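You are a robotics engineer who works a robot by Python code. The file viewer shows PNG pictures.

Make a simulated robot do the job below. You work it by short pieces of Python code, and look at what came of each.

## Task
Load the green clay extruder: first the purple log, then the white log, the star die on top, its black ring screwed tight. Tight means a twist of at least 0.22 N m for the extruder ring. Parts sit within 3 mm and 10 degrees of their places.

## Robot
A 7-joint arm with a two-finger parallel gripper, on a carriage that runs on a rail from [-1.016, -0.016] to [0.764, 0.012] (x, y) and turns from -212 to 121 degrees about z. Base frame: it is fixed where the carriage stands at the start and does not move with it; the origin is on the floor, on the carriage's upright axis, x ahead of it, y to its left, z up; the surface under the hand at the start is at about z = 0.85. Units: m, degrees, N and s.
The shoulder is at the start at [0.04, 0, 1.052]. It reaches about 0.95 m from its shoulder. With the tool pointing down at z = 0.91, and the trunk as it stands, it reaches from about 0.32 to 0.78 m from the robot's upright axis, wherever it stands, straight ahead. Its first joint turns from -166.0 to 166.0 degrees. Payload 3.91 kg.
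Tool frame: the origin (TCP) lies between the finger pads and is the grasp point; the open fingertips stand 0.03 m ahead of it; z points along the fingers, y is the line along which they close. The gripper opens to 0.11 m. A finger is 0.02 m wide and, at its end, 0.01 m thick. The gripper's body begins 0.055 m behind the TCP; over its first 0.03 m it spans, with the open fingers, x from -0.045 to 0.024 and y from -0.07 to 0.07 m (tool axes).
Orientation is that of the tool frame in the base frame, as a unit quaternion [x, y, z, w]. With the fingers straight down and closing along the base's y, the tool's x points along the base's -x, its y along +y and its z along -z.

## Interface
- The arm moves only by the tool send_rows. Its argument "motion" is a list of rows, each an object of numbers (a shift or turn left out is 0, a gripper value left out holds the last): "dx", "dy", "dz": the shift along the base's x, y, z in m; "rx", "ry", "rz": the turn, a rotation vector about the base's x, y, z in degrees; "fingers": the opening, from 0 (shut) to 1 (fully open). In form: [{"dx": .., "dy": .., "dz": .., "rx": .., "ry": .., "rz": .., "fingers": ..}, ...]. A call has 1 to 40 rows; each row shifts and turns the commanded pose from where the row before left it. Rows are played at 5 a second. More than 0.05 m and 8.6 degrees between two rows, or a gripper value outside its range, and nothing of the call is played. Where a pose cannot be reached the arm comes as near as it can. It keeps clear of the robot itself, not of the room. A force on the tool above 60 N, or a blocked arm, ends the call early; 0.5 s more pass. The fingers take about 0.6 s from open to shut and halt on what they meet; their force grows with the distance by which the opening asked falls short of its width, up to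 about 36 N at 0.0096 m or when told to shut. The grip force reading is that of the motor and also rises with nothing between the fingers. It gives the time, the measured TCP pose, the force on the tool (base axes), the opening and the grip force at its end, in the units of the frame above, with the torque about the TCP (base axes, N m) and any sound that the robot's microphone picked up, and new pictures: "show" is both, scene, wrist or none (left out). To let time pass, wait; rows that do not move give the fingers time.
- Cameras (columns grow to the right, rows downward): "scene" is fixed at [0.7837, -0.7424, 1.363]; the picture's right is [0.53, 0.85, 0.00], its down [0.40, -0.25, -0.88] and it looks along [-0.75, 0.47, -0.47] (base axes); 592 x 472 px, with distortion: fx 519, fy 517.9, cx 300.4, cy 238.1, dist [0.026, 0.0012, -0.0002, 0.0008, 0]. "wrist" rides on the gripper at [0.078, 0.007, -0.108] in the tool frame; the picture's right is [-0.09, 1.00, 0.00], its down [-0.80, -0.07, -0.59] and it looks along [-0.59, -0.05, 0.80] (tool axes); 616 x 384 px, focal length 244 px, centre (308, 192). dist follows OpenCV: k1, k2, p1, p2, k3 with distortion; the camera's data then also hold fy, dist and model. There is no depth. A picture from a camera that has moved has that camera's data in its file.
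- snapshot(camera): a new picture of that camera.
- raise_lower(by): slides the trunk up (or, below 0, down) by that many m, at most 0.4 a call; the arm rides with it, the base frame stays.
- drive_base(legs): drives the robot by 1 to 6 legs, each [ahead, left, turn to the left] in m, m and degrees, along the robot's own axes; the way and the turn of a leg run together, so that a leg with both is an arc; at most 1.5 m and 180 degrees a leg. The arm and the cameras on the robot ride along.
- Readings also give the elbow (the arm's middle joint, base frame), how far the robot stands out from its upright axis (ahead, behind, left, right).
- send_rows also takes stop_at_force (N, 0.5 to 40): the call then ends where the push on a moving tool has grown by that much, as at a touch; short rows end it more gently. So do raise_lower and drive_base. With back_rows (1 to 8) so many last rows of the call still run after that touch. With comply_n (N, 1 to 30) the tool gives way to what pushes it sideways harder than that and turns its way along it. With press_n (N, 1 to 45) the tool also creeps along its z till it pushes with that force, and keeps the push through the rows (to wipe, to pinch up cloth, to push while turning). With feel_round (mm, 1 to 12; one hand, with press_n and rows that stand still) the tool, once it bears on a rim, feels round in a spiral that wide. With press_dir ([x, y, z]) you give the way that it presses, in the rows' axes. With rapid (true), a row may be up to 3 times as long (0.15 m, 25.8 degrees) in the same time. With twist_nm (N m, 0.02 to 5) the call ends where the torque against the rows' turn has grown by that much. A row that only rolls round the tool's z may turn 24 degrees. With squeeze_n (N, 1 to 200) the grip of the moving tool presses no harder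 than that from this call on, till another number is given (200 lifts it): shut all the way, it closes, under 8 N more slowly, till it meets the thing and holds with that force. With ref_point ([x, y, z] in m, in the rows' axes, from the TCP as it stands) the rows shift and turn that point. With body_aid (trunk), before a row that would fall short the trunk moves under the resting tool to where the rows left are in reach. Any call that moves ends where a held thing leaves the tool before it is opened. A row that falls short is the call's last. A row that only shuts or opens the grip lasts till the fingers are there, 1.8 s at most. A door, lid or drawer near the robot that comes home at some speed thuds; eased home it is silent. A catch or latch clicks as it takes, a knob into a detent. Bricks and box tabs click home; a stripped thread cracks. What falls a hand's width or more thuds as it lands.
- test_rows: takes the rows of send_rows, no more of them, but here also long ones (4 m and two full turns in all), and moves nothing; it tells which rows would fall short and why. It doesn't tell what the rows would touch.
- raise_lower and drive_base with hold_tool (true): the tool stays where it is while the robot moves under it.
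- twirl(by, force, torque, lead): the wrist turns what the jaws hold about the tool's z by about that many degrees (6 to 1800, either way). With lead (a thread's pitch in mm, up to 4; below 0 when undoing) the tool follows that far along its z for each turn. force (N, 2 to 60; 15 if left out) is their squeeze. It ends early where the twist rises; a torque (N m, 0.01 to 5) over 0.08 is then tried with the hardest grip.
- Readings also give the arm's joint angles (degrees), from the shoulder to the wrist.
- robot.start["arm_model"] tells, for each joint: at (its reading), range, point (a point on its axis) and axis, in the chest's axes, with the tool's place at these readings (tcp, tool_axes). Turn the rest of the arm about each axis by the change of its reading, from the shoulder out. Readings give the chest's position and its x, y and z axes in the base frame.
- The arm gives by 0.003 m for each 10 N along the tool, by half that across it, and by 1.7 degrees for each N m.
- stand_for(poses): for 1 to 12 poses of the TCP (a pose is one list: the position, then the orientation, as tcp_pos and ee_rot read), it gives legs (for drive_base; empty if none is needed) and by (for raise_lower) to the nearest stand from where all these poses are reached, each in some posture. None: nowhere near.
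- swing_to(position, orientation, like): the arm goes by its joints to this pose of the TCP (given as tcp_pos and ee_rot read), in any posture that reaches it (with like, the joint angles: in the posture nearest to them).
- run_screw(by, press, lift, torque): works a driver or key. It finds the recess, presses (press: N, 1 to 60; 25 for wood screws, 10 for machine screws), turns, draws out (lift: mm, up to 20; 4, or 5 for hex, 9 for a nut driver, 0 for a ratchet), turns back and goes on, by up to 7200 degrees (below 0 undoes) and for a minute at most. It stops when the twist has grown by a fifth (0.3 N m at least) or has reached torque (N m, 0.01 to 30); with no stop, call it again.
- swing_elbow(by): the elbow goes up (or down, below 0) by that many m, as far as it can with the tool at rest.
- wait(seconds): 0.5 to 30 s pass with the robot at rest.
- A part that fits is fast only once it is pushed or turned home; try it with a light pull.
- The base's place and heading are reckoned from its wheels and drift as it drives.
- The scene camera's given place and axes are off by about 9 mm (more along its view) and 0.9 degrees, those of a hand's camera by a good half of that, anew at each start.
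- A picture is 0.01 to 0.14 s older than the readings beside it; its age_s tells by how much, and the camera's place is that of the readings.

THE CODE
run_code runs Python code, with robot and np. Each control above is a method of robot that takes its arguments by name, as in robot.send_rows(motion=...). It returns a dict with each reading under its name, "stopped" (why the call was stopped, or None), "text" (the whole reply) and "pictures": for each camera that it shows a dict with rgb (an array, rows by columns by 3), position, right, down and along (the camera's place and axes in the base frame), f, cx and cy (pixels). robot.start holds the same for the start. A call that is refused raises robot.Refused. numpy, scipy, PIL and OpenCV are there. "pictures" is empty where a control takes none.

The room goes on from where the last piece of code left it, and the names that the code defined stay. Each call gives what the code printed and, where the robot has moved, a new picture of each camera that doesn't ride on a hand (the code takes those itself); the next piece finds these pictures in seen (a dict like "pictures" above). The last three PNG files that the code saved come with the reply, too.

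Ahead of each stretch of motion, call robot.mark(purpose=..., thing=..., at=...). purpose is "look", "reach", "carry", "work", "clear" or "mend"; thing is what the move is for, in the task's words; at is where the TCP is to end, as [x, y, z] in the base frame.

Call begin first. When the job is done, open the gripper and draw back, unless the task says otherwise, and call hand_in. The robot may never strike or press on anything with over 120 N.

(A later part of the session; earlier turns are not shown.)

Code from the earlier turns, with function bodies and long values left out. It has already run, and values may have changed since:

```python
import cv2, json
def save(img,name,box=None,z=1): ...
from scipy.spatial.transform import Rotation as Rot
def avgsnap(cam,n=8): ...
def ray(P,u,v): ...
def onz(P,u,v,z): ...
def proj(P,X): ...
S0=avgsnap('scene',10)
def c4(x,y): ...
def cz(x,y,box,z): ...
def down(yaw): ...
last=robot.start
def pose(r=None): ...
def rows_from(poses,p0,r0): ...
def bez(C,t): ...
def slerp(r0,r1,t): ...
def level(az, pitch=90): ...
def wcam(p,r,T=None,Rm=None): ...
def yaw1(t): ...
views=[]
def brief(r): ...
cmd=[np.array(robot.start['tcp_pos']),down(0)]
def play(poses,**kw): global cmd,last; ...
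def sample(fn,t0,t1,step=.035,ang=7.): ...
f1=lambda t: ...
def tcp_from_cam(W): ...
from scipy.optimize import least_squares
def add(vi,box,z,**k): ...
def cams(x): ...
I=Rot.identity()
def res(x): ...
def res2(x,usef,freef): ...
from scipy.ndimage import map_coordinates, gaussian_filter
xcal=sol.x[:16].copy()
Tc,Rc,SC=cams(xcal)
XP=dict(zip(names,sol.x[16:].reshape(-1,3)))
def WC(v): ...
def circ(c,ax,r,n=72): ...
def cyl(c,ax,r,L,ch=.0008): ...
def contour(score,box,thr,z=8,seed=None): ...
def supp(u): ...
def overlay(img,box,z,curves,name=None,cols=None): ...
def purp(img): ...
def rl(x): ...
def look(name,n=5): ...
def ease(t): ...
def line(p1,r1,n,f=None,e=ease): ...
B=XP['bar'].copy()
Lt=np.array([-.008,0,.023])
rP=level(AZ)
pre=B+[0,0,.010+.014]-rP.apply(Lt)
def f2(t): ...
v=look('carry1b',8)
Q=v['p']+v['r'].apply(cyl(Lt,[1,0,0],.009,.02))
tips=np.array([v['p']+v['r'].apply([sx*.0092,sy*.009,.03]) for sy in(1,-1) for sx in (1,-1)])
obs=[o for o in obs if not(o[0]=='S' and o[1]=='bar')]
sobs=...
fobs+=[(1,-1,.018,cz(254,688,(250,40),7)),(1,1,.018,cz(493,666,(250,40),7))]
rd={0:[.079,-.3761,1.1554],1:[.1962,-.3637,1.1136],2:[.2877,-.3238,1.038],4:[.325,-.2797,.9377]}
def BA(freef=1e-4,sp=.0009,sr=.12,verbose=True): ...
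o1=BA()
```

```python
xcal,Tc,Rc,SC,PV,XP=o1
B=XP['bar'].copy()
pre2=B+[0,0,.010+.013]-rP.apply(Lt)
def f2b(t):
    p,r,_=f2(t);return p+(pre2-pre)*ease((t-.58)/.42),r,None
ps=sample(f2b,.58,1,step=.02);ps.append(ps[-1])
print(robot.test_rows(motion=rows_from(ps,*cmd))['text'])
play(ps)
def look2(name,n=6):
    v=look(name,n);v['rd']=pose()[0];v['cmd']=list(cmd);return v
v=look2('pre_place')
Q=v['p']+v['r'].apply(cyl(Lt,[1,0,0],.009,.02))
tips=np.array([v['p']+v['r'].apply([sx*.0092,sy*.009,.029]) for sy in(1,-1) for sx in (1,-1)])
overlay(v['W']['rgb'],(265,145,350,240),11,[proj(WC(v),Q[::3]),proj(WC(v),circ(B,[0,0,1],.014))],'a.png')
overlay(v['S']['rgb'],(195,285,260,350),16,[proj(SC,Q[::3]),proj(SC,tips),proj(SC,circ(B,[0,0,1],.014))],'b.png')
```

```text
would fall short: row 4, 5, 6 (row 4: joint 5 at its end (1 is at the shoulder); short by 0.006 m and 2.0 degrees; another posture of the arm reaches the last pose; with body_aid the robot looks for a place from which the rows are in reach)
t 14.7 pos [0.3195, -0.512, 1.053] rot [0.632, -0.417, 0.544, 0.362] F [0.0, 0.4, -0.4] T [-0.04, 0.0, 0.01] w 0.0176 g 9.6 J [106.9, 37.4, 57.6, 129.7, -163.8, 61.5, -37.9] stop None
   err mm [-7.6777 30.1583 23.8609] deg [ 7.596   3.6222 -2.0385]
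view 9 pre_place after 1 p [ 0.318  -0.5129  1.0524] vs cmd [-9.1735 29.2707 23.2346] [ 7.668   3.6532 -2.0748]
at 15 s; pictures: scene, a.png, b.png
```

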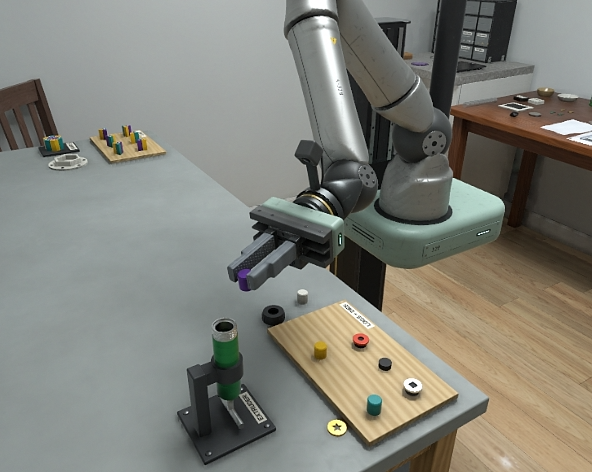

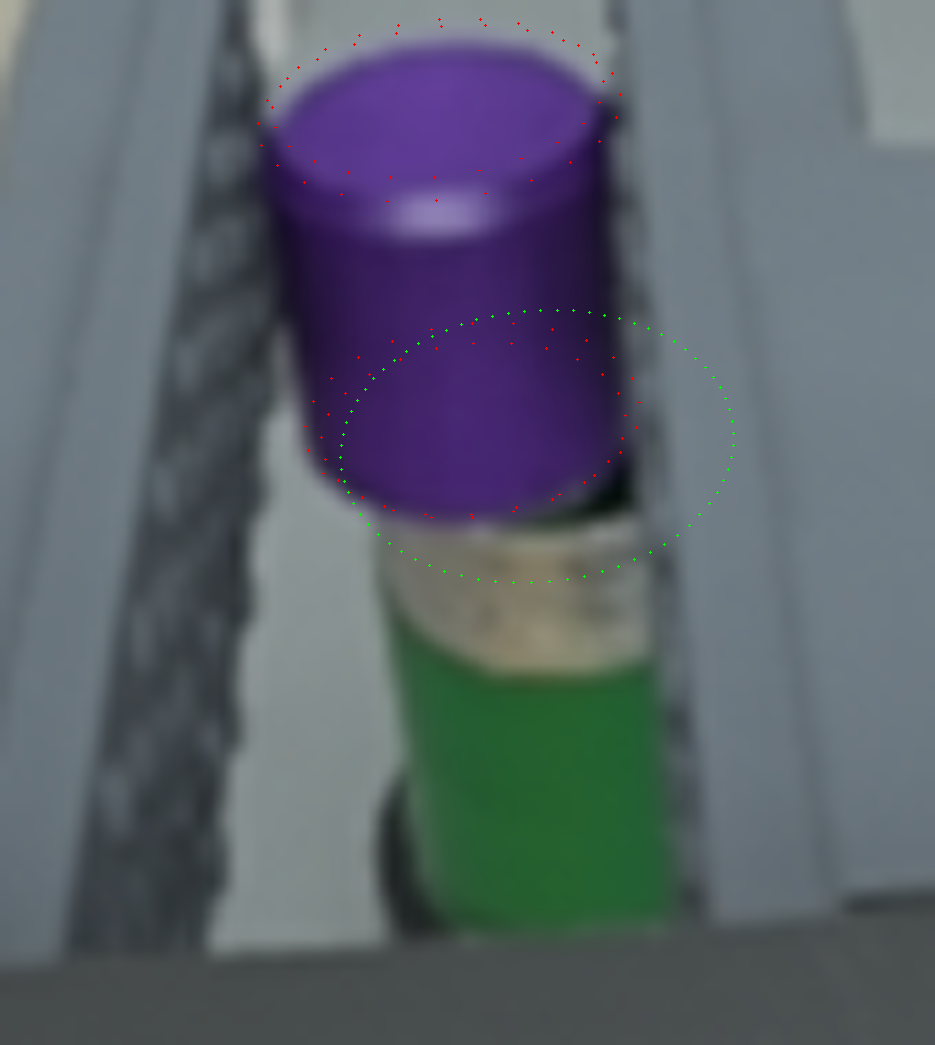

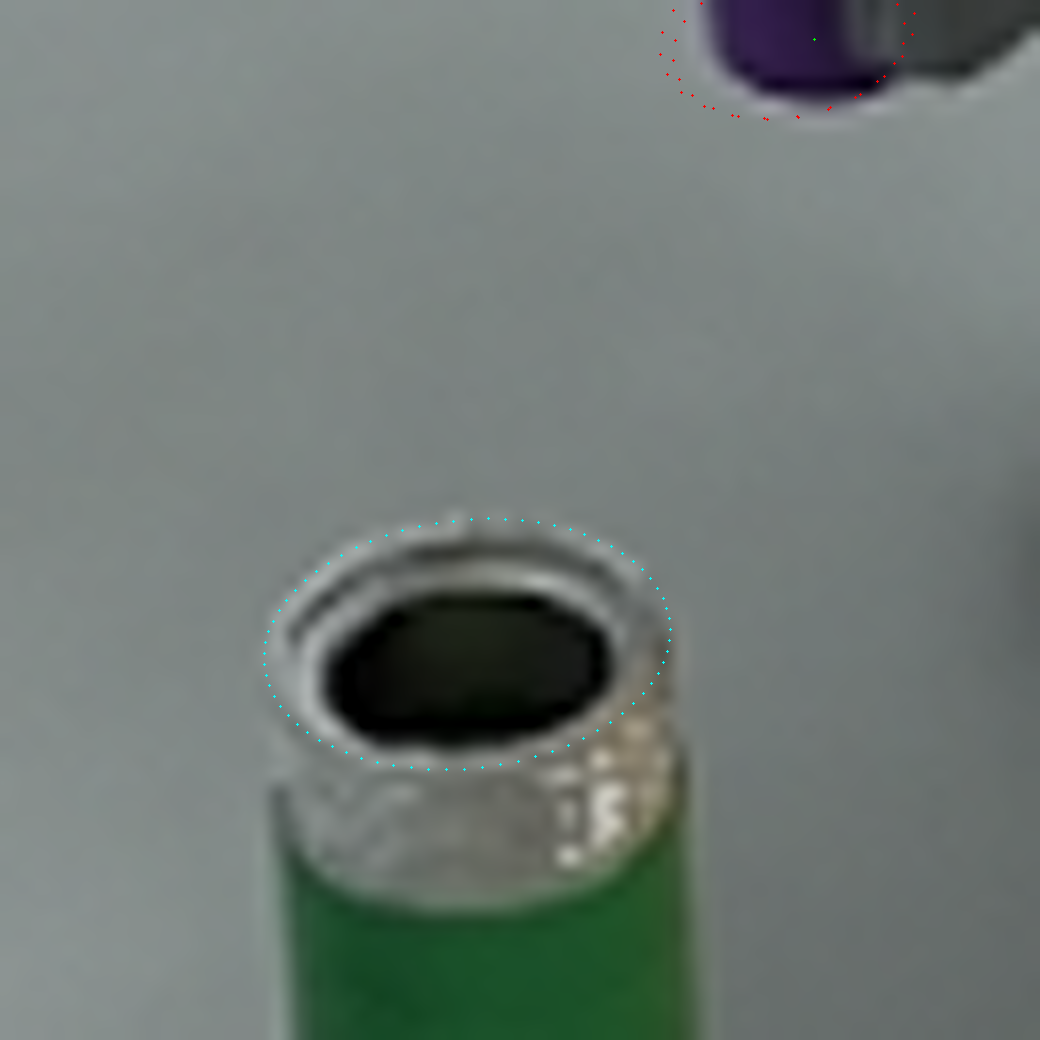

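```python
print(last['text'])
AM=robot.start['arm_model']
def fk(q,chest=np.array([-.0001,.0012,1.0512])):
    p=np.array(AM['tcp']);R=Rot.from_matrix(np.array(AM['tool_axes']).T)
    for i in range(6,-1,-1):
        a=np.array(AM['axis'][i]);r=Rot.from_rotvec(a/np.linalg.norm(a)*np.radians(q[i]-AM['at'][i]));c=np.array(AM['point'][i])
        p=c+r.apply(p-c);R=r*R
    return p+chest,R
def ik(p,r,q0):
    def f(q):
        pp,rr=fk(q);return np.r_[(pp-p)*1e3,(rr*r.inv()).as_rotvec(degrees=True)*3,(q-q0)*.01]
    return least_squares(f,q0).x
q=np.array(last['joint angles']);print(fk(q)[0])
cmd=[(v['p']+v['rd'])/2,v['r']]
for az in [-65,-72,-78,-85,-92]:
    r=level(az);p=B+[0,0,.025]-r.apply(Lt)
    print(az,ik(p,r,q).round(),robot.test_rows(motion=rows_from(line(p,r,5)+[(p-[0,0,.025],r,None)],*cmd))['text'])
overlay(v['S']['rgb'],(220,250,280,300),16,[proj(SC,Q[::3]),proj(SC,tips)],'b.png')
```

```text
t: 14.7
tcp_pos: [0.3195, -0.512, 1.053]
ee_rot: [0.632, -0.417, 0.544, 0.362]
wrist_force: [0.0, 0.4, -0.4]
ft_torque: [-0.04, 0.0, 0.01]
gripper_width: 0.0176
grasp_force: 9.6
joint angles: [106.9, 37.4, 57.6, 129.7, -163.8, 61.5, -37.9]
elbow: [-0.0045, -0.2442, 1.3378]
out of reach, approached as far as the arm can: row 4 (row 4: joint 5 at its end (1 is at the shoulder); short by 0.006 m and 2.0 degrees)
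joints allow a turn about the tool's z of: [250.0, -130.0]
trunk travel left (down, up): [-0.497, 0.093]
robot x, y, heading: [-0.0, -0.0018, -0.2]
stands out: [0.976, 1.228, 0.222, 0.548]
chest position: [-0.0002, 0.0011, 1.0508]
chest axes: [[1.0, 0.0, 0.0001], [0.0, 1.0, 0.0001], [-0.0001, -0.0001, 1.0]]
[ 0.3191 -0.5108  1.053 ]
-65 [ 104.   47.   52.  125. -178.   70.  -36.] would fall short: row 2, 3, 4, 5, 6 (row 2: joint 5 at its end (1 is at the shoulder); short by 0.01 m and 2.0 degrees; another posture of the arm reaches the last pose; with body_aid the robot looks for a place from which the rows are in reach)
-72 [ 100.   47.   52.  124. -169.   76.  -39.] would fall short: row 2, 4 (row 2: joint 5 at its end (1 is at the shoulder); short by 0.009 m and 2.0 degrees; another posture of the arm reaches the last pose; with body_aid the robot looks for a place from which the rows are in reach)
-78 [  96.   48.   51.  122. -162.   81.  -41.] every row is in reach
-85 [  92.   49.   51.  120. -154.   86.  -43.] every row is in reach
-92 [  88.   50.   51.  116. -147.   92.  -44.] every row is in reach
at 15 s; pictures: scene, b.png
```

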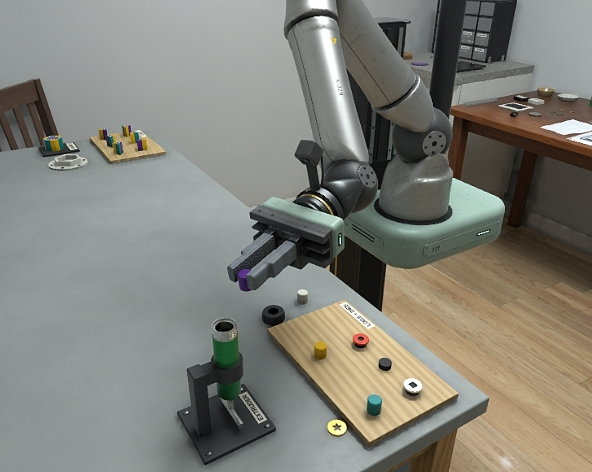

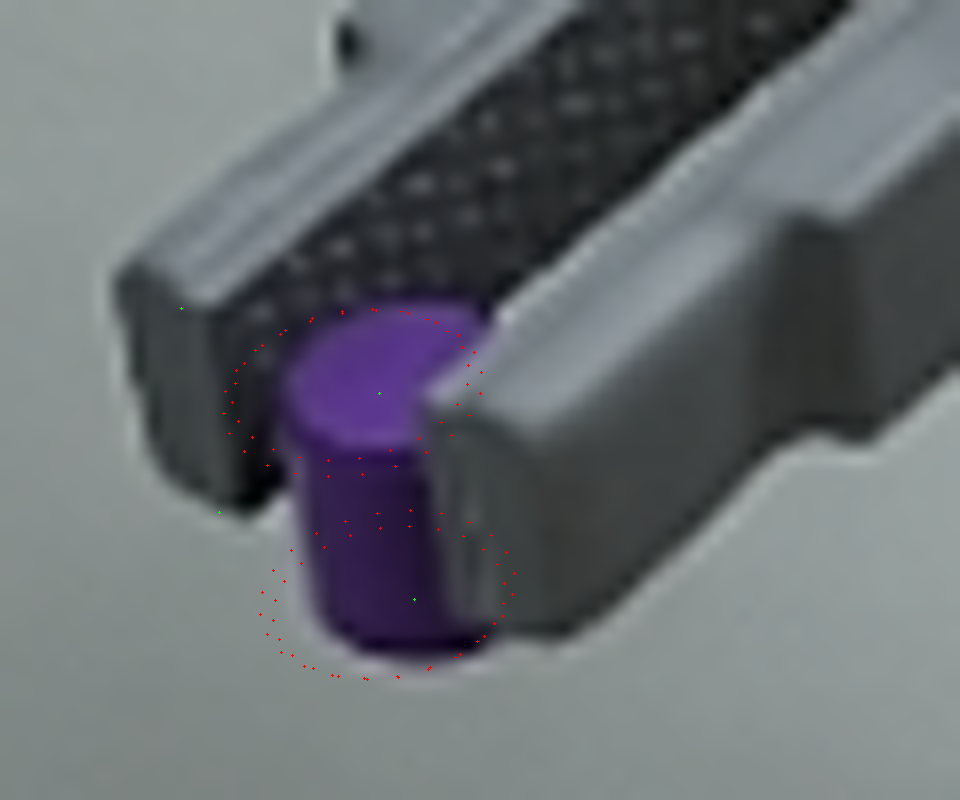

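```python
def safeplay(ps,**kw):
    t=robot.test_rows(motion=rows_from(ps,*cmd))['text']
    if not t.startswith('every row'): raise RuntimeError(t)
    return play(ps,**kw)
rP=level(-84);Lt=np.array([-.009,0,.0225])
pre3=B+[-.0005,-.002,.010+.011]-rP.apply(Lt)
p0,r0=cmd
ps=[(bez([p0,pre3+[0,0,.02],pre3],ease(t)),slerp(r0,rP,ease(min(1,t*1.15))),None) for t in np.arange(1,7)/6]
robot.mark(purpose='carry',thing='purple log',at=(pre3-[0,0,.019]).tolist())
safeplay(ps+[ps[-1]])
v=look2('pre_place2')
Q=v['p']+v['r'].apply(cyl(Lt,[1,0,0],.009,.02))
tips=np.array([v['p']+v['r'].apply([sx*.0092,sy*.009,.029]) for sy in(1,-1) for sx in (1,-1)])
overlay(v['W']['rgb'],(265,145,350,240),11,[proj(WC(v),Q[::3]),proj(WC(v),circ(B,[0,0,1],.014))],'a.png')
overlay(v['S']['rgb'],(195,285,260,350),16,[proj(SC,Q[::3]),proj(SC,tips),proj(SC,circ(B,[0,0,1],.014))],'b.png')
print(fk(last['joint angles'],np.array(last['chest position']))[0])
```

```text
t 16.3 pos [0.3331, -0.5421, 1.0298] rot [0.525, -0.471, 0.529, 0.472] F [-0.1, -0.2, -0.7] T [0.01, 0.0, -0.01] w 0.0176 g 10.9 J [92.1, 48.5, 50.5, 120.3, -155.7, 85.4, -41.4] stop None
   err mm [-0.946   0.5267  1.6609] deg [-0.2771 -0.1866  0.3628]
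view 10 pre_place2 after 1 p [ 0.3336 -0.5414  1.0284] vs cmd [-0.4248  1.2148  0.2606] [-0.174  -0.2328  0.2641]
[ 0.3339 -0.5406  1.0299]
at 16 s; pictures: scene, a.png, b.png
```

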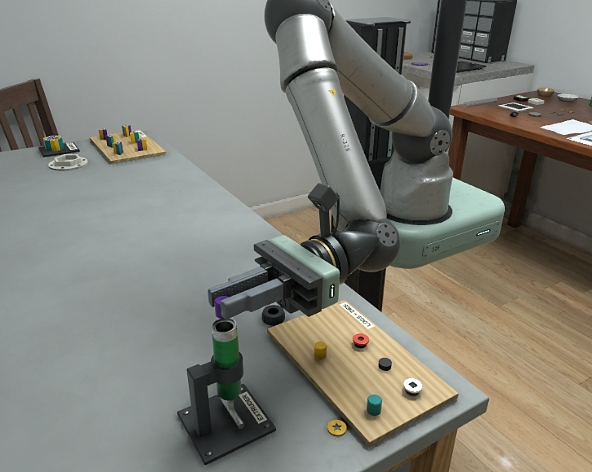

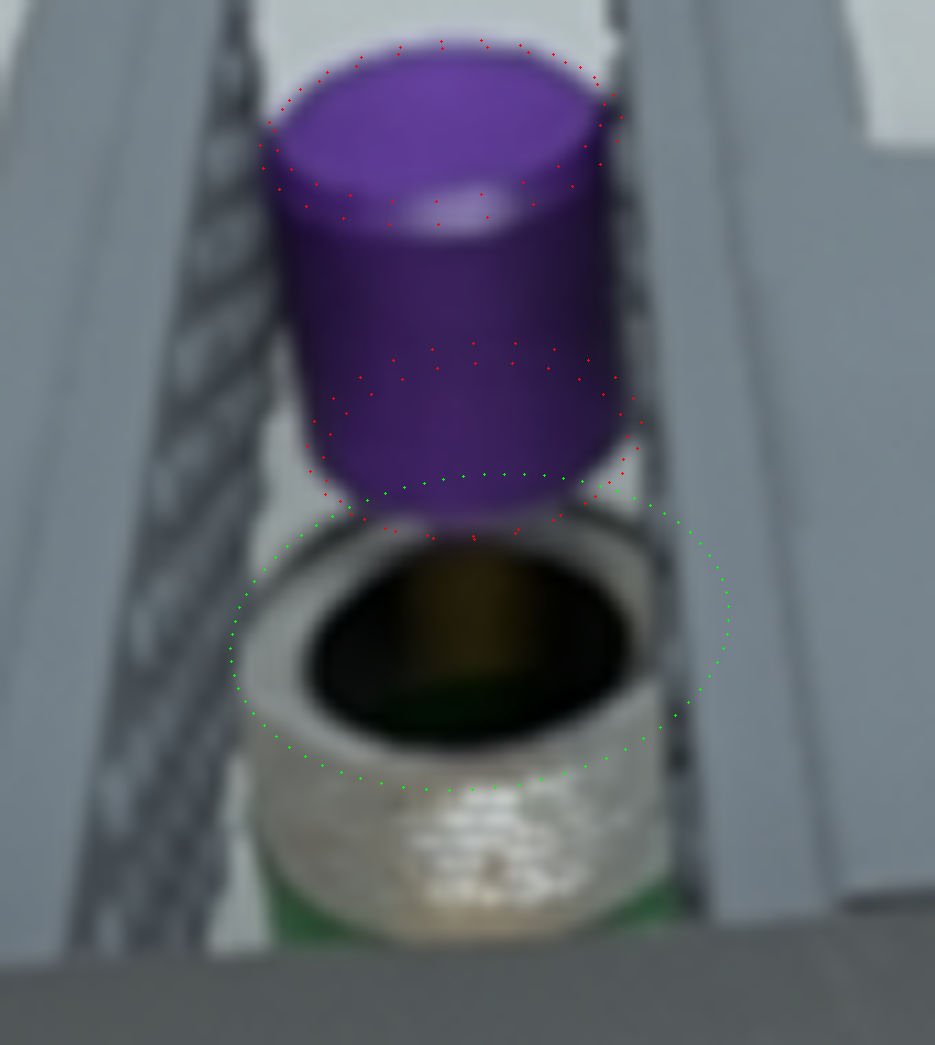

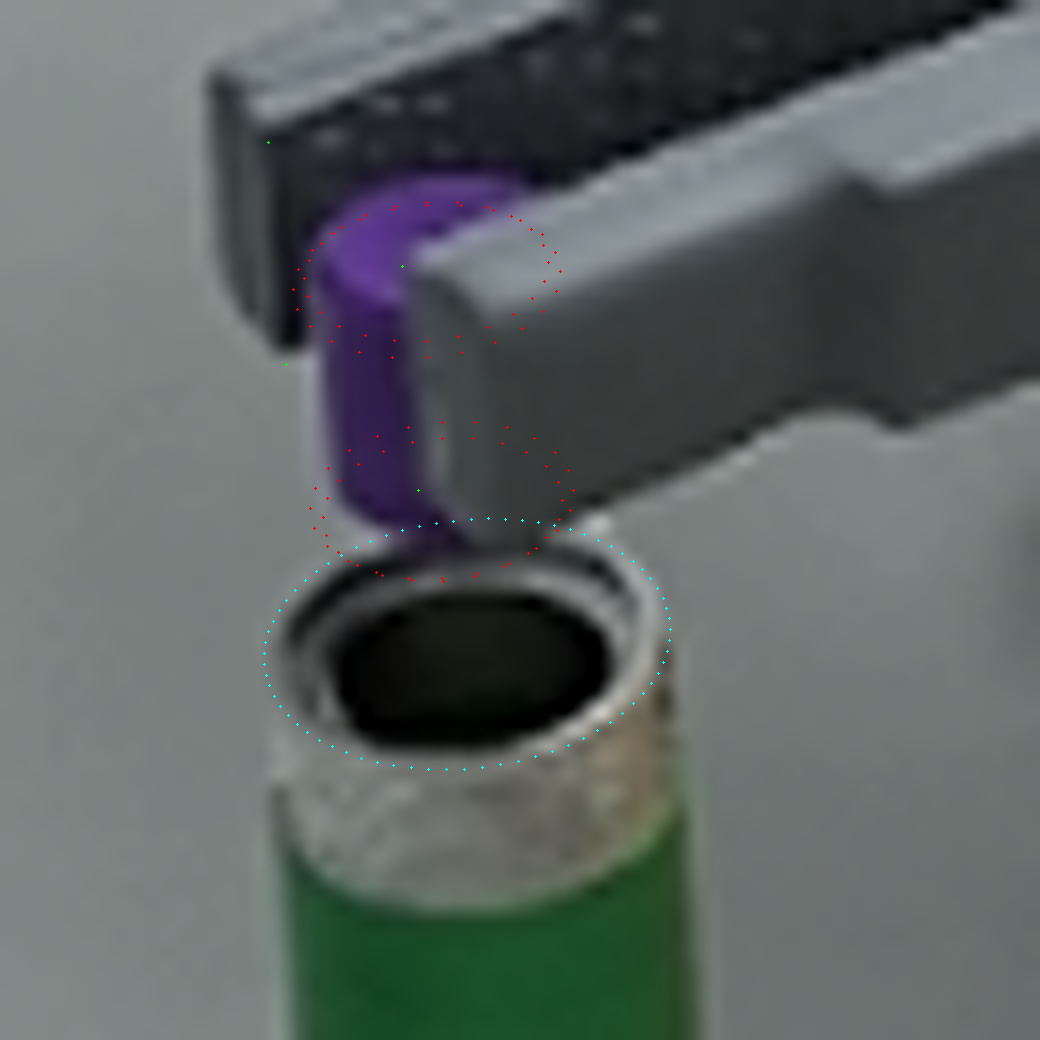

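```python
def arc(cam,c,ax,r,a0,a1,n=None):
    # angle 0 = toward the camera, 90 = picture's right side (axis up), 180 = far side
    ax=np.array(ax,float)/np.linalg.norm(ax);d=cam['position']-c;d=d-ax*(d@ax);d/=np.linalg.norm(d);e=np.cross(ax,d)
    t=np.radians(np.linspace(a0,a1,n or max(4,int(abs(a1-a0)/6))))
    return c+r*(np.outer(np.cos(t),d)+np.outer(np.sin(t),e))
def side(cam,c,ax,r,s,h0,h1,n=12):
    ax=np.array(ax,float)/np.linalg.norm(ax);d=cam['position']-c;d=d-ax*(d@ax);D=np.linalg.norm(d);d/=D;e=np.cross(ax,d)
    t=s*np.arccos(r/D)
    return c+r*(np.cos(t)*d+np.sin(t)*e)+np.outer(np.linspace(h0,h1,n),ax)
def normals(u):
    t=np.gradient(u,axis=0);t/=np.linalg.norm(t,axis=1)[:,None];return np.stack([t[:,1],-t[:,0]],1)
from scipy.ndimage import spline_filter
_sp={}
def edges(img,u,rng):
    if id(img) not in _sp: _sp[id(img)]=(img,[spline_filter(img[...,k].astype(float)) for k in range(3)])
    n=normals(u);s=np.arange(-rng-.5,rng+.501,.05)
    pts=u[:,None,:]+n[:,None,:]*s[None,:,None]
    pr=np.stack([map_coordinates(ch,[pts[...,1],pts[...,0]],order=3,prefilter=False) for ch in _sp[id(img)][1]],-1)
    g=np.linalg.norm(pr[:,20:]-pr[:,:-20],axis=-1);k=g.argmax(1);ss=s[10:-10][k]
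    ok=(k>0)&(k<g.shape[1]-1)
    return u+n*ss[:,None],n,ok*np.clip(g.max(1)/25,0,1)
def efit(model,x0,prior,rngs=(2.5,1.5,1.0,1.0)):
    x0=np.array(x0,float);x=x0.copy();prior=np.array(prior,float)
    for rng in rngs:
        E=[edges(img,u,rng) for img,u in model(x)]
        def f(x): return np.concatenate([((u-e)*n).sum(1)*w/.3 for (img,u),(e,n,w) in zip(model(x),E)]+[(x-x0)/prior])
        so=least_squares(f,x,x_scale=.001,loss='soft_l1');x=so.x
    print('  rms px per curve',[round(float(np.sqrt(np.mean((((u-e)*n).sum(1)*w)**2))),2) for (img,u),(e,n,w) in zip(model(x),E)])
    return x,E
Z=np.array([0,0,1.])
v=views[10];cw=WC(v);wi=v['W']['rgb'];si=v['S']['rgb'];up=v['r'].apply([1,0,0])
def mlog(x):
    c=x[:3];r=x[3];L=x[4];ch=.001
    return [(wi,proj(cw,arc(cw,c+up*L/2,up,r-ch*.8,125,235))),(wi,proj(cw,arc(cw,c-up*(L/2),up,r-ch*.8,-55,55))),
            (wi,proj(cw,side(cw,c,up,r,-1,-.008,.006))),(wi,proj(cw,side(cw,c,up,r,1,-.008,.006))),
            (si,proj(SC,side(SC,c,up,r,-1,-.007,0.0))),(si,proj(SC,arc(SC,c+up*L/2,up,r-ch*.8,150,245))),(si,proj(SC,arc(SC,c-up*L/2,up,r-ch*.8,-65,-35)))]
xL,E1=efit(mlog,np.r_[v['p']+v['r'].apply(Lt)+[0,.001,.001],.0088,.0195],[.01]*3+[.001,.002])
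def mbar(x,cw=cw,wi=wi,si=S0['rgb']):
    c=x[:3];Rb,hd,Rr,Rg,hn=x[3:8]
    return [(wi,proj(cw,arc(cw,c-Z*hd,Z,Rb,85,280))),(wi,proj(cw,arc(cw,c,Z,Rr,-28,28))),
            (si,proj(SC,arc(SC,c-Z*hd,Z,Rb,85,275))),(si,proj(SC,arc(SC,c,Z,Rr,-28,28))),
            (si,proj(SC,side(SC,c,Z,Rg,-1,-.045,-.016))),(si,proj(SC,side(SC,c,Z,Rg,1,-.045,-.016))),(si,proj(SC,arc(SC,c-Z*hn,Z,.014,-60,60))),
            (wi,proj(cw,arc(cw,c-Z*hn,Z,.014,-60,-38))),(wi,proj(cw,arc(cw,c-Z*hn,Z,.014,35,50)))]
xB,E2=efit(mbar,np.r_[B,.0095,.002,.0125,.0143,.012],[.01]*3+[.001,.001,.0005,.001,.003])
print('log',xL,'tool',v['r'].inv().apply(xL[:3]-v['p']));print('bar',xB);print('diff mm',(xB[:3]-xL[:3])*1e3)
M=mlog(xL)+mbar(xB)
overlay(wi,(265,145,350,240),11,[np.vstack([u for im,u in M if im is wi])],'a.png')
overlay(si,(195,285,260,350),16,[np.vstack([u for im,u in M if im is not wi])],'b.png');
```

```text
rms px per curve [0.15, 0.41, 0.33, 0.28, 0.31, 0.77, 0.6]
  rms px per curve [0.21, 0.2, 0.36, 0.15, 0.23, 0.29, 0.2, 0.42, 0.34]
log [ 0.3361 -0.5622  1.0206  0.0087  0.0196] tool [-0.0079 -0.0002  0.0209]
bar [ 0.3377 -0.5631  0.9989  0.0094  0.0028  0.0119  0.0143  0.0125]
diff mm [  1.5778  -0.9227 -21.6842]
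at 16 s; pictures: a.png, b.png
```

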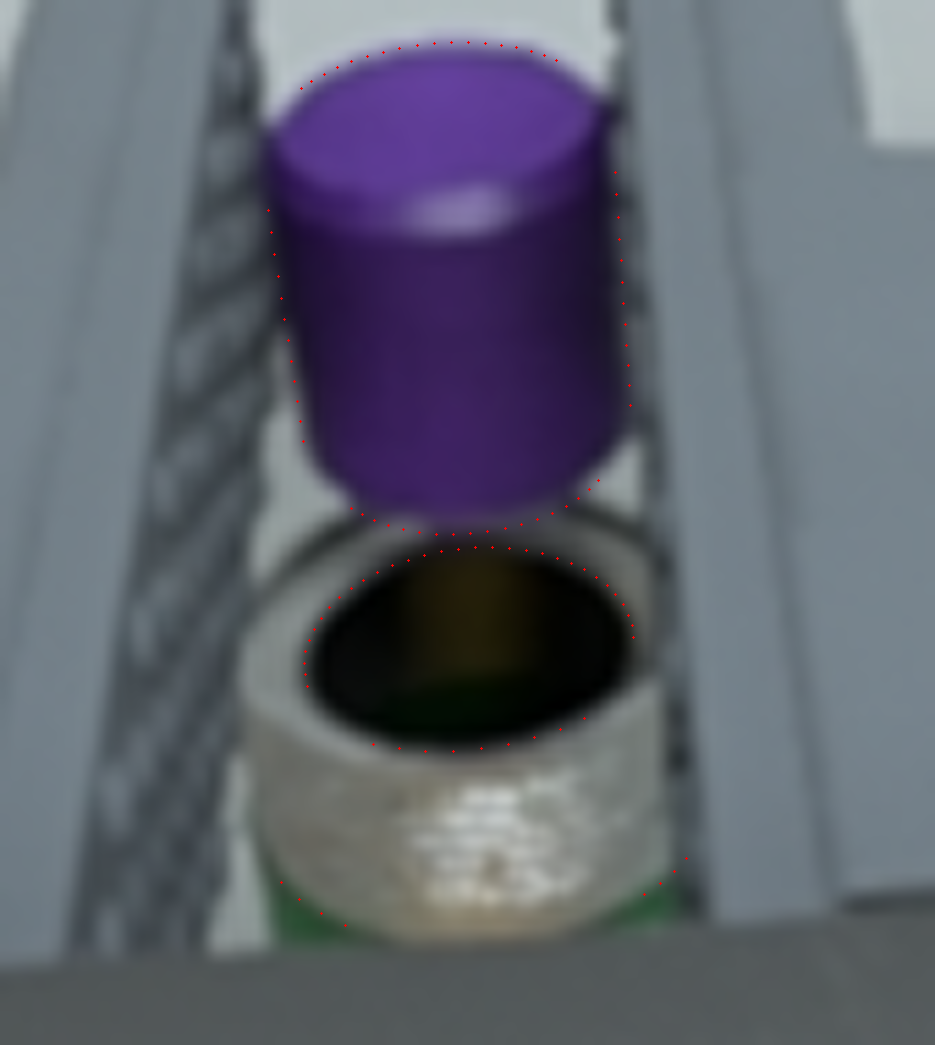

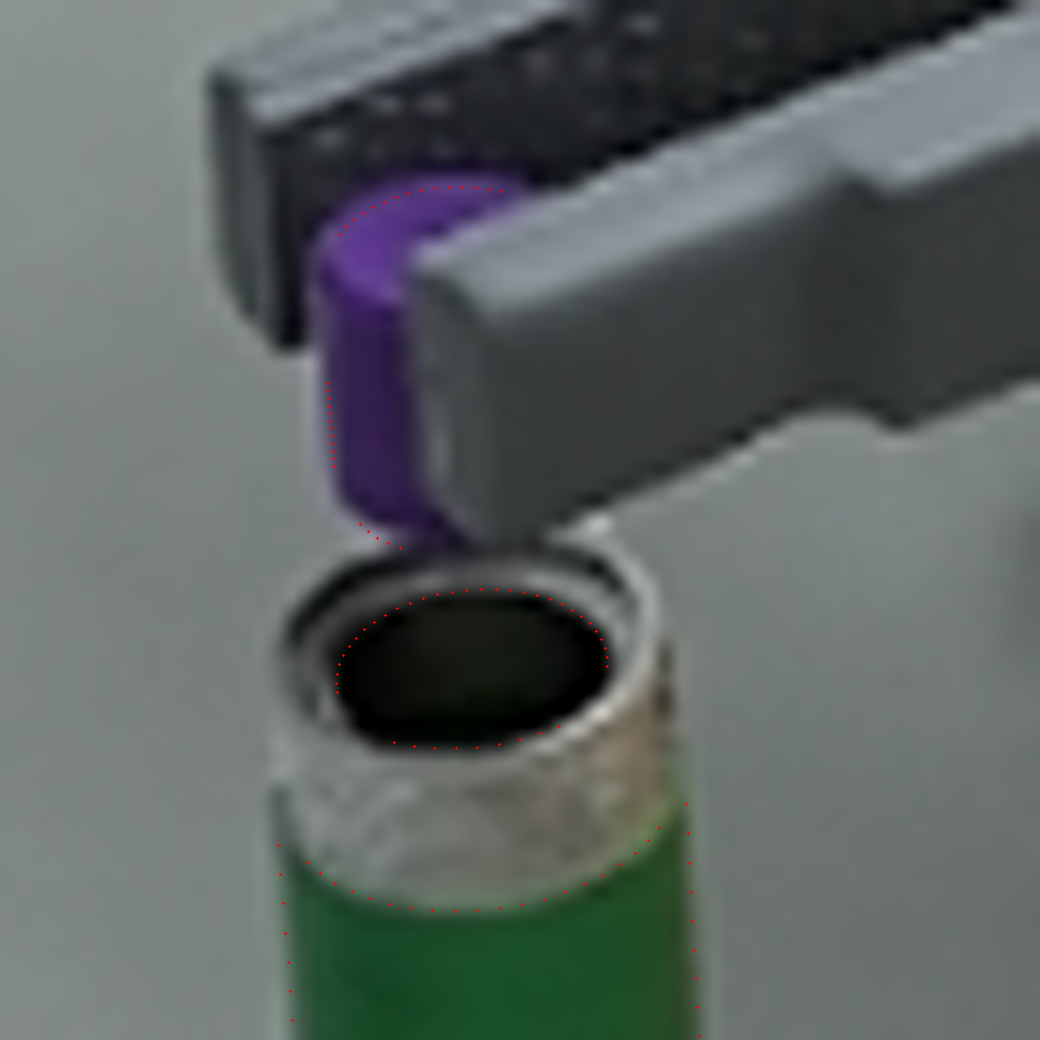

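```python
Lt=v['r'].inv().apply(xL[:3]-v['p']);d=xB[:3]-xL[:3]
p0=cmd[0].copy()
safeplay([(p0+[d[0],d[1],-.004],rP,None),(p0+[d[0],d[1],-.009],rP,None),(p0+[d[0],d[1],-.0105],rP,None)])
v=look2('rim');cw=WC(v);wi=v['W']['rgb'];si=v['S']['rgb'];up=v['r'].apply([1,0,0])
xL2,_=efit(mlog,np.r_[v['p']+v['r'].apply(Lt),xL[3:]],[.01]*3+[.00001,.00001])
def mbar2(x):
    c=x[:3];Rb,hd,Rr,Rg,hn=xB[3:8];s0=S0['rgb']
    return [(wi,proj(cw,arc(cw,c,Z,Rr,-28,28))),(wi,proj(cw,arc(cw,c-Z*hn,Z,.014,-60,50))),
            (s0,proj(SC,arc(SC,c-Z*hd,Z,Rb,85,275))),(s0,proj(SC,arc(SC,c,Z,Rr,-28,28))),
            (s0,proj(SC,side(SC,c,Z,Rg,-1,-.045,-.016))),(s0,proj(SC,side(SC,c,Z,Rg,1,-.045,-.016))),(s0,proj(SC,arc(SC,c-Z*hn,Z,.014,-60,60)))]
xB2,_=efit(mbar2,xB[:3],[.01]*3)
print(xL2,xB2,(xB2-xL2[:3])*1e3)
M=mlog(xL2)+mbar2(xB2)
overlay(wi,(265,145,350,240),11,[np.vstack([u for im,u in M if im is wi])],'a.png')
overlay(si,(195,285,260,350),16,[np.vstack([u for im,u in M if im is not wi])],'b.png');
```

```text
t 17.3 pos [0.3355, -0.5442, 1.0186] rot [0.526, -0.471, 0.529, 0.471] F [-0.5, -0.2, -0.4] T [0.0, 0.04, -0.02] w 0.0176 g 10.6 J [91.1, 50.0, 49.1, 119.7, -156.6, 86.1, -40.8] stop None
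   err mm [-0.1238 -0.6506  0.9609] deg [-0.1626 -0.1806  0.4772]
view 11 rim after 1 p [ 0.3365 -0.5441  1.0181] vs cmd [ 0.8424 -0.5827  0.436 ] [-0.1295 -0.1026  0.3284]
  rms px per curve [0.12, 0.23, 0.46, 0.27, 0.43, 0.12, 0.21]
  rms px per curve [0.2, 0.01, 0.35, 0.17, 0.23, 0.28, 0.23]
[ 0.3389 -0.5643  1.0105  0.0086  0.0196] [ 0.3376 -0.5631  0.9988] [ -1.3194   1.1684 -11.6504]
at 17 s; pictures: scene, a.png, b.png
```

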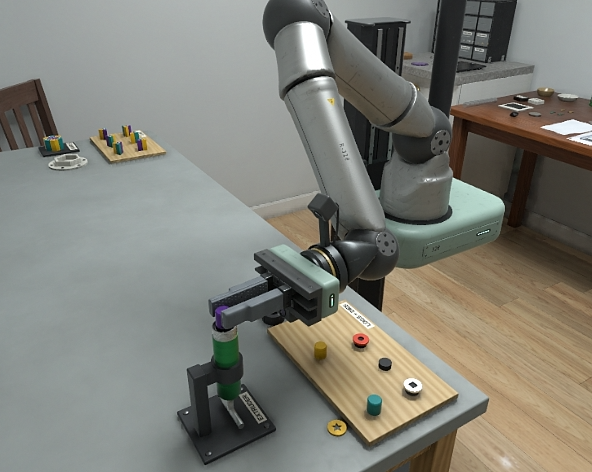

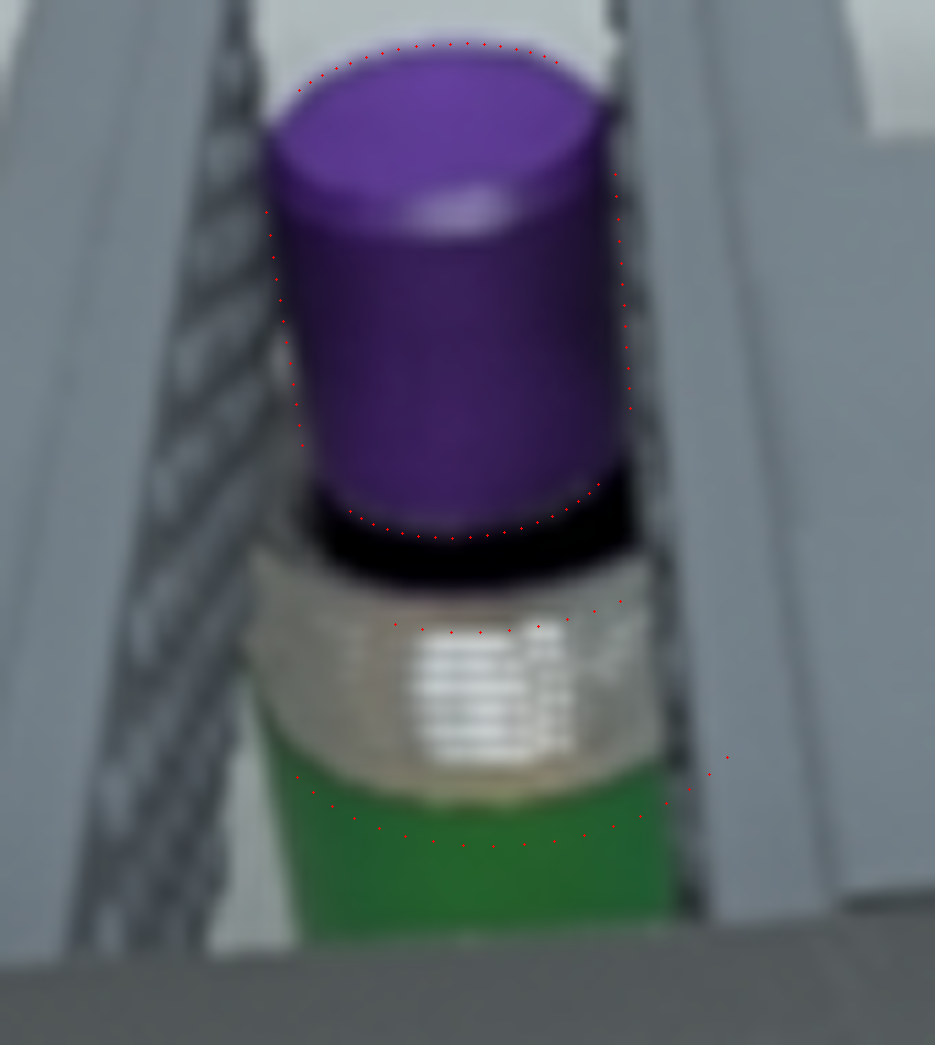

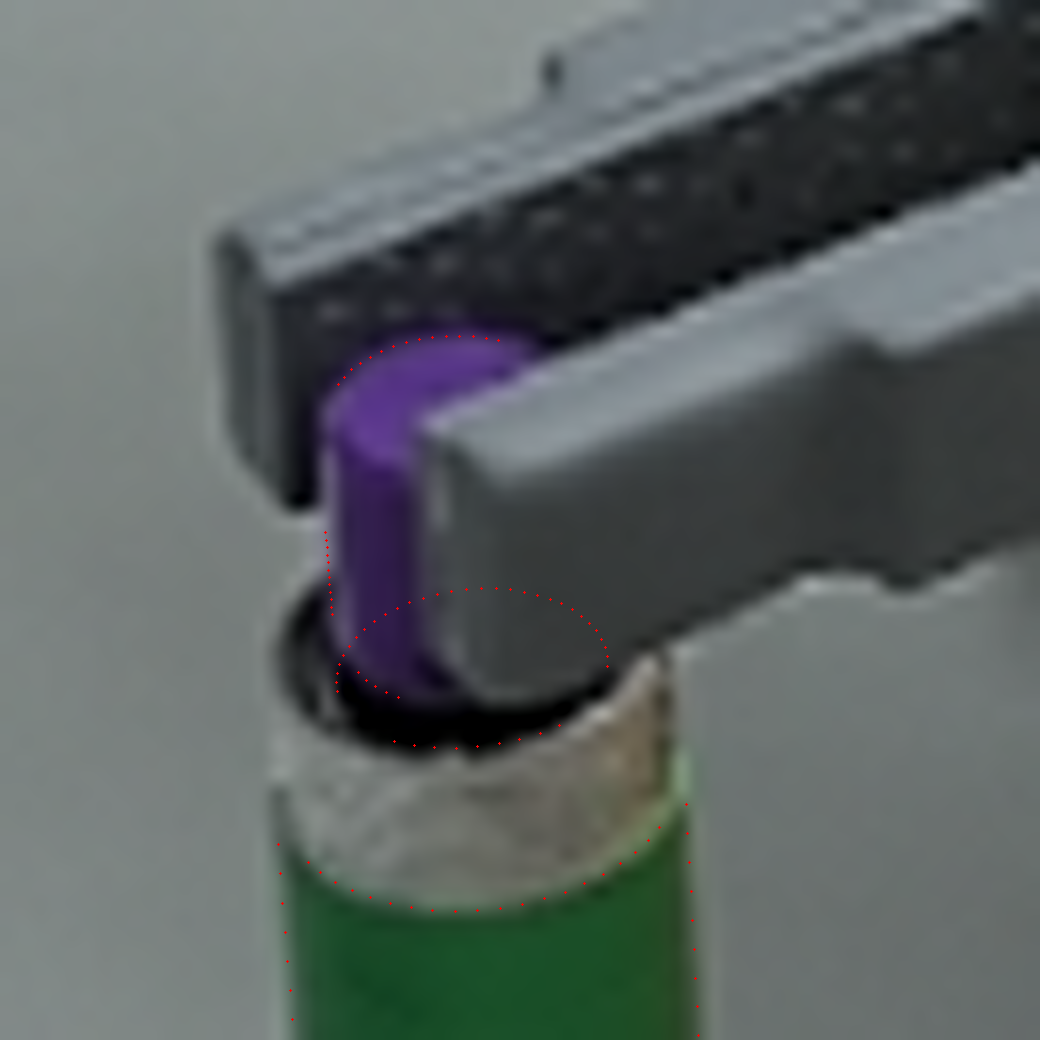

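```python
Bm=xB[:3].copy();Rb,hd,Rr,Rg,hn=xB[3:8]
rv=views[10]['r']
def mh(x):
    cw=wcam(x,rv,Tc,Rc);c=x+rv.apply(Lt);r,L=xL[3:];ch=.001
    return [(wi,proj(cw,arc(cw,Bm,Z,Rr,-35,35))),(wi,proj(cw,arc(cw,Bm-Z*hn,Z,.014,-60,45))),(wi,proj(cw,side(cw,Bm,Z,Rg,-1,-.034,-.02))),
      (si,proj(SC,side(SC,c,up,r,-1,-.004,0.0))),(si,proj(SC,arc(SC,c+up*L/2,up,r-ch*.8,150,245))),(si,proj(SC,arc(SC,c-up*L/2,up,r-ch*.8,-65,-35)))]
x0=views[10]['p']+[d[0],d[1],-.0105]
xh,_=efit(mh,x0,[.003]*3)
print(x0,xh,(Bm-xh-rv.apply(Lt))*1e3)
M=mh(xh);cw=wcam(xh,rv,Tc,Rc)
overlay(wi,(265,145,350,240),11,[np.vstack([u for im,u in M if im is wi]),proj(cw,circ(Bm-Z*hd,Z,Rb))],'a.png');
```

```text
rms px per curve [0.32, 0.4, 0.13, 0.41, 0.41, 0.54]
[ 0.3352 -0.5423  1.0179] [ 0.3356 -0.5422  1.0172] [ -0.428   -0.1205 -10.4456]
at 17 s; pictures: a.png
```

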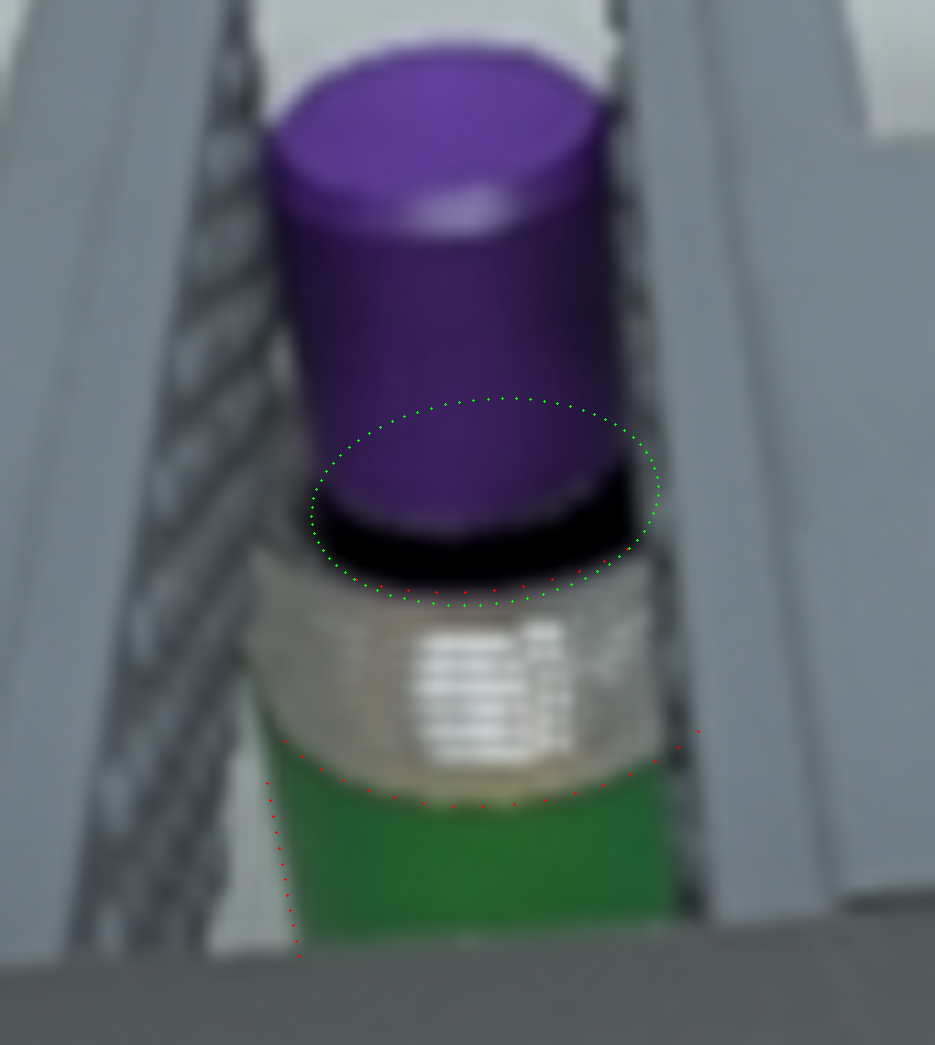

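```python
p0=cmd[0].copy()
safeplay([(p0+[-.0002,0,-.003],rP,None),(p0+[-.0002,0,-.0055],rP,None),(p0+[-.0002,0,-.0075],rP,None)],stop_at_force=3)
print(last['text'])
v=look2('in')
save(v['W']['rgb'],'a.png',(265,145,350,240),9)
save(v['S']['rgb'],'b.png',(195,285,260,350),12)
```

```text
t 18.3 pos [0.3355, -0.5435, 1.01] rot [0.524, -0.472, 0.528, 0.473] F [0.3, -0.8, -0.5] T [0.01, 0.0, 0.0] w 0.0176 g 10.1 J [90.5, 50.8, 48.4, 119.6, -157.1, 86.8, -40.4] stop None
   err mm [ 0.0762  0.0494 -0.1391] deg [-0.2771 -0.1867  0.134 ]
t: 18.3
tcp_pos: [0.3355, -0.5435, 1.01]
ee_rot: [0.524, -0.472, 0.528, 0.473]
wrist_force: [0.3, -0.8, -0.5]
ft_torque: [0.01, 0.0, 0.0]
gripper_width: 0.0176
grasp_force: 10.1
joint angles: [90.5, 50.8, 48.4, 119.6, -157.1, 86.8, -40.4]
elbow: [0.0658, -0.3119, 1.2734]
joints allow a turn about the tool's z of: [220.0, -240.0]
trunk travel left (down, up): [-0.497, 0.093]
robot x, y, heading: [-0.0, -0.0018, -0.2]
stands out: [0.976, 1.227, 0.223, 0.575]
chest position: [-0.0001, 0.0011, 1.0511]
chest axes: [[1.0, 0.0, 0.0], [0.0, 1.0, 0.0], [0.0, 0.0, 1.0]]
view 12 in after 1 p [ 0.3362 -0.5435  1.0107] vs cmd [0.7306 0.0814 0.5833] [-0.1568 -0.0895  0.3314]
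at 18 s; pictures: scene, a.png, b.png
```

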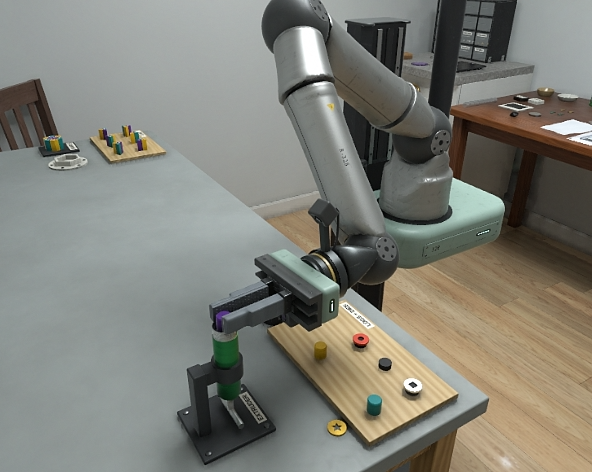

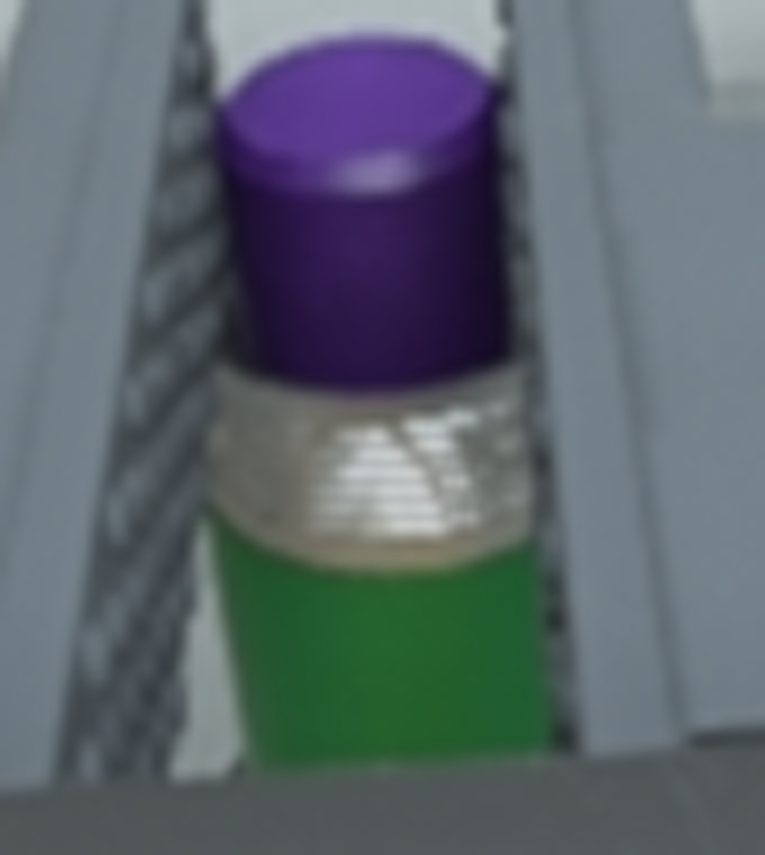

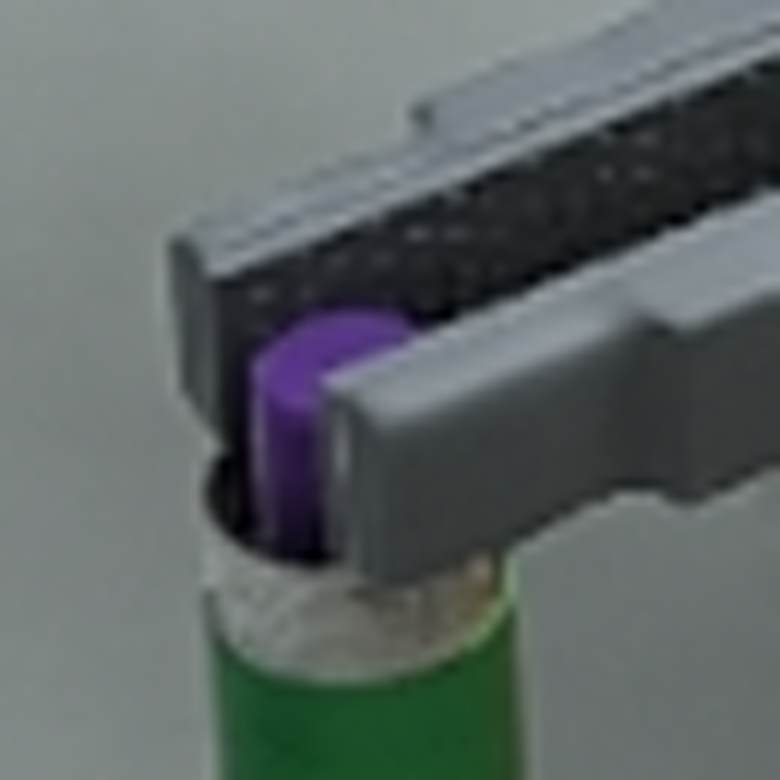

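```python
robot.mark(purpose='clear',thing='purple log',at=cmd[0].tolist())
play([(cmd[0],cmd[1],.36)])
print(last['text'])
v=look2('rel')
save(v['W']['rgb'],'a.png',(255,135,360,240),9)
save(v['S']['rgb'],'b.png',(195,285,260,350),12)
```

```text
t 18.8 pos [0.3351, -0.5433, 1.0103] rot [0.525, -0.472, 0.528, 0.472] F [0.3, -0.5, 0.4] T [0.06, -0.01, 0.03] w 0.0394 g 0.1 J [90.4, 50.9, 48.3, 119.5, -157.2, 86.8, -40.3] stop None
   err mm [-0.3238  0.2494  0.1609] deg [-0.1627 -0.1807  0.2484]
t: 18.8
tcp_pos: [0.3351, -0.5433, 1.0103]
ee_rot: [0.525, -0.472, 0.528, 0.472]
wrist_force: [0.3, -0.5, 0.4]
mean force: [-0.18, -0.07, -0.21]
ft_torque: [0.06, -0.01, 0.03]
gripper_width: 0.0394
grasp_force: 0.1
joint angles: [90.4, 50.9, 48.3, 119.5, -157.2, 86.8, -40.3]
elbow: [0.0668, -0.3107, 1.271]
joints allow a turn about the tool's z of: [220.0, -240.0]
trunk travel left (down, up): [-0.497, 0.093]
robot x, y, heading: [-0.0, -0.0018, -0.2]
stands out: [0.976, 1.227, 0.223, 0.577]
chest position: [-0.0001, 0.0012, 1.0511]
chest axes: [[1.0, 0.0, 0.0], [0.0, 1.0, 0.0], [0.0, 0.0, 1.0]]
view 13 rel after 1 p [ 0.3361 -0.5435  1.0106] vs cmd [0.7017 0.0296 0.4887] [-0.2495 -0.1895  0.2443]
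at 19 s; pictures: scene, a.png, b.png
```

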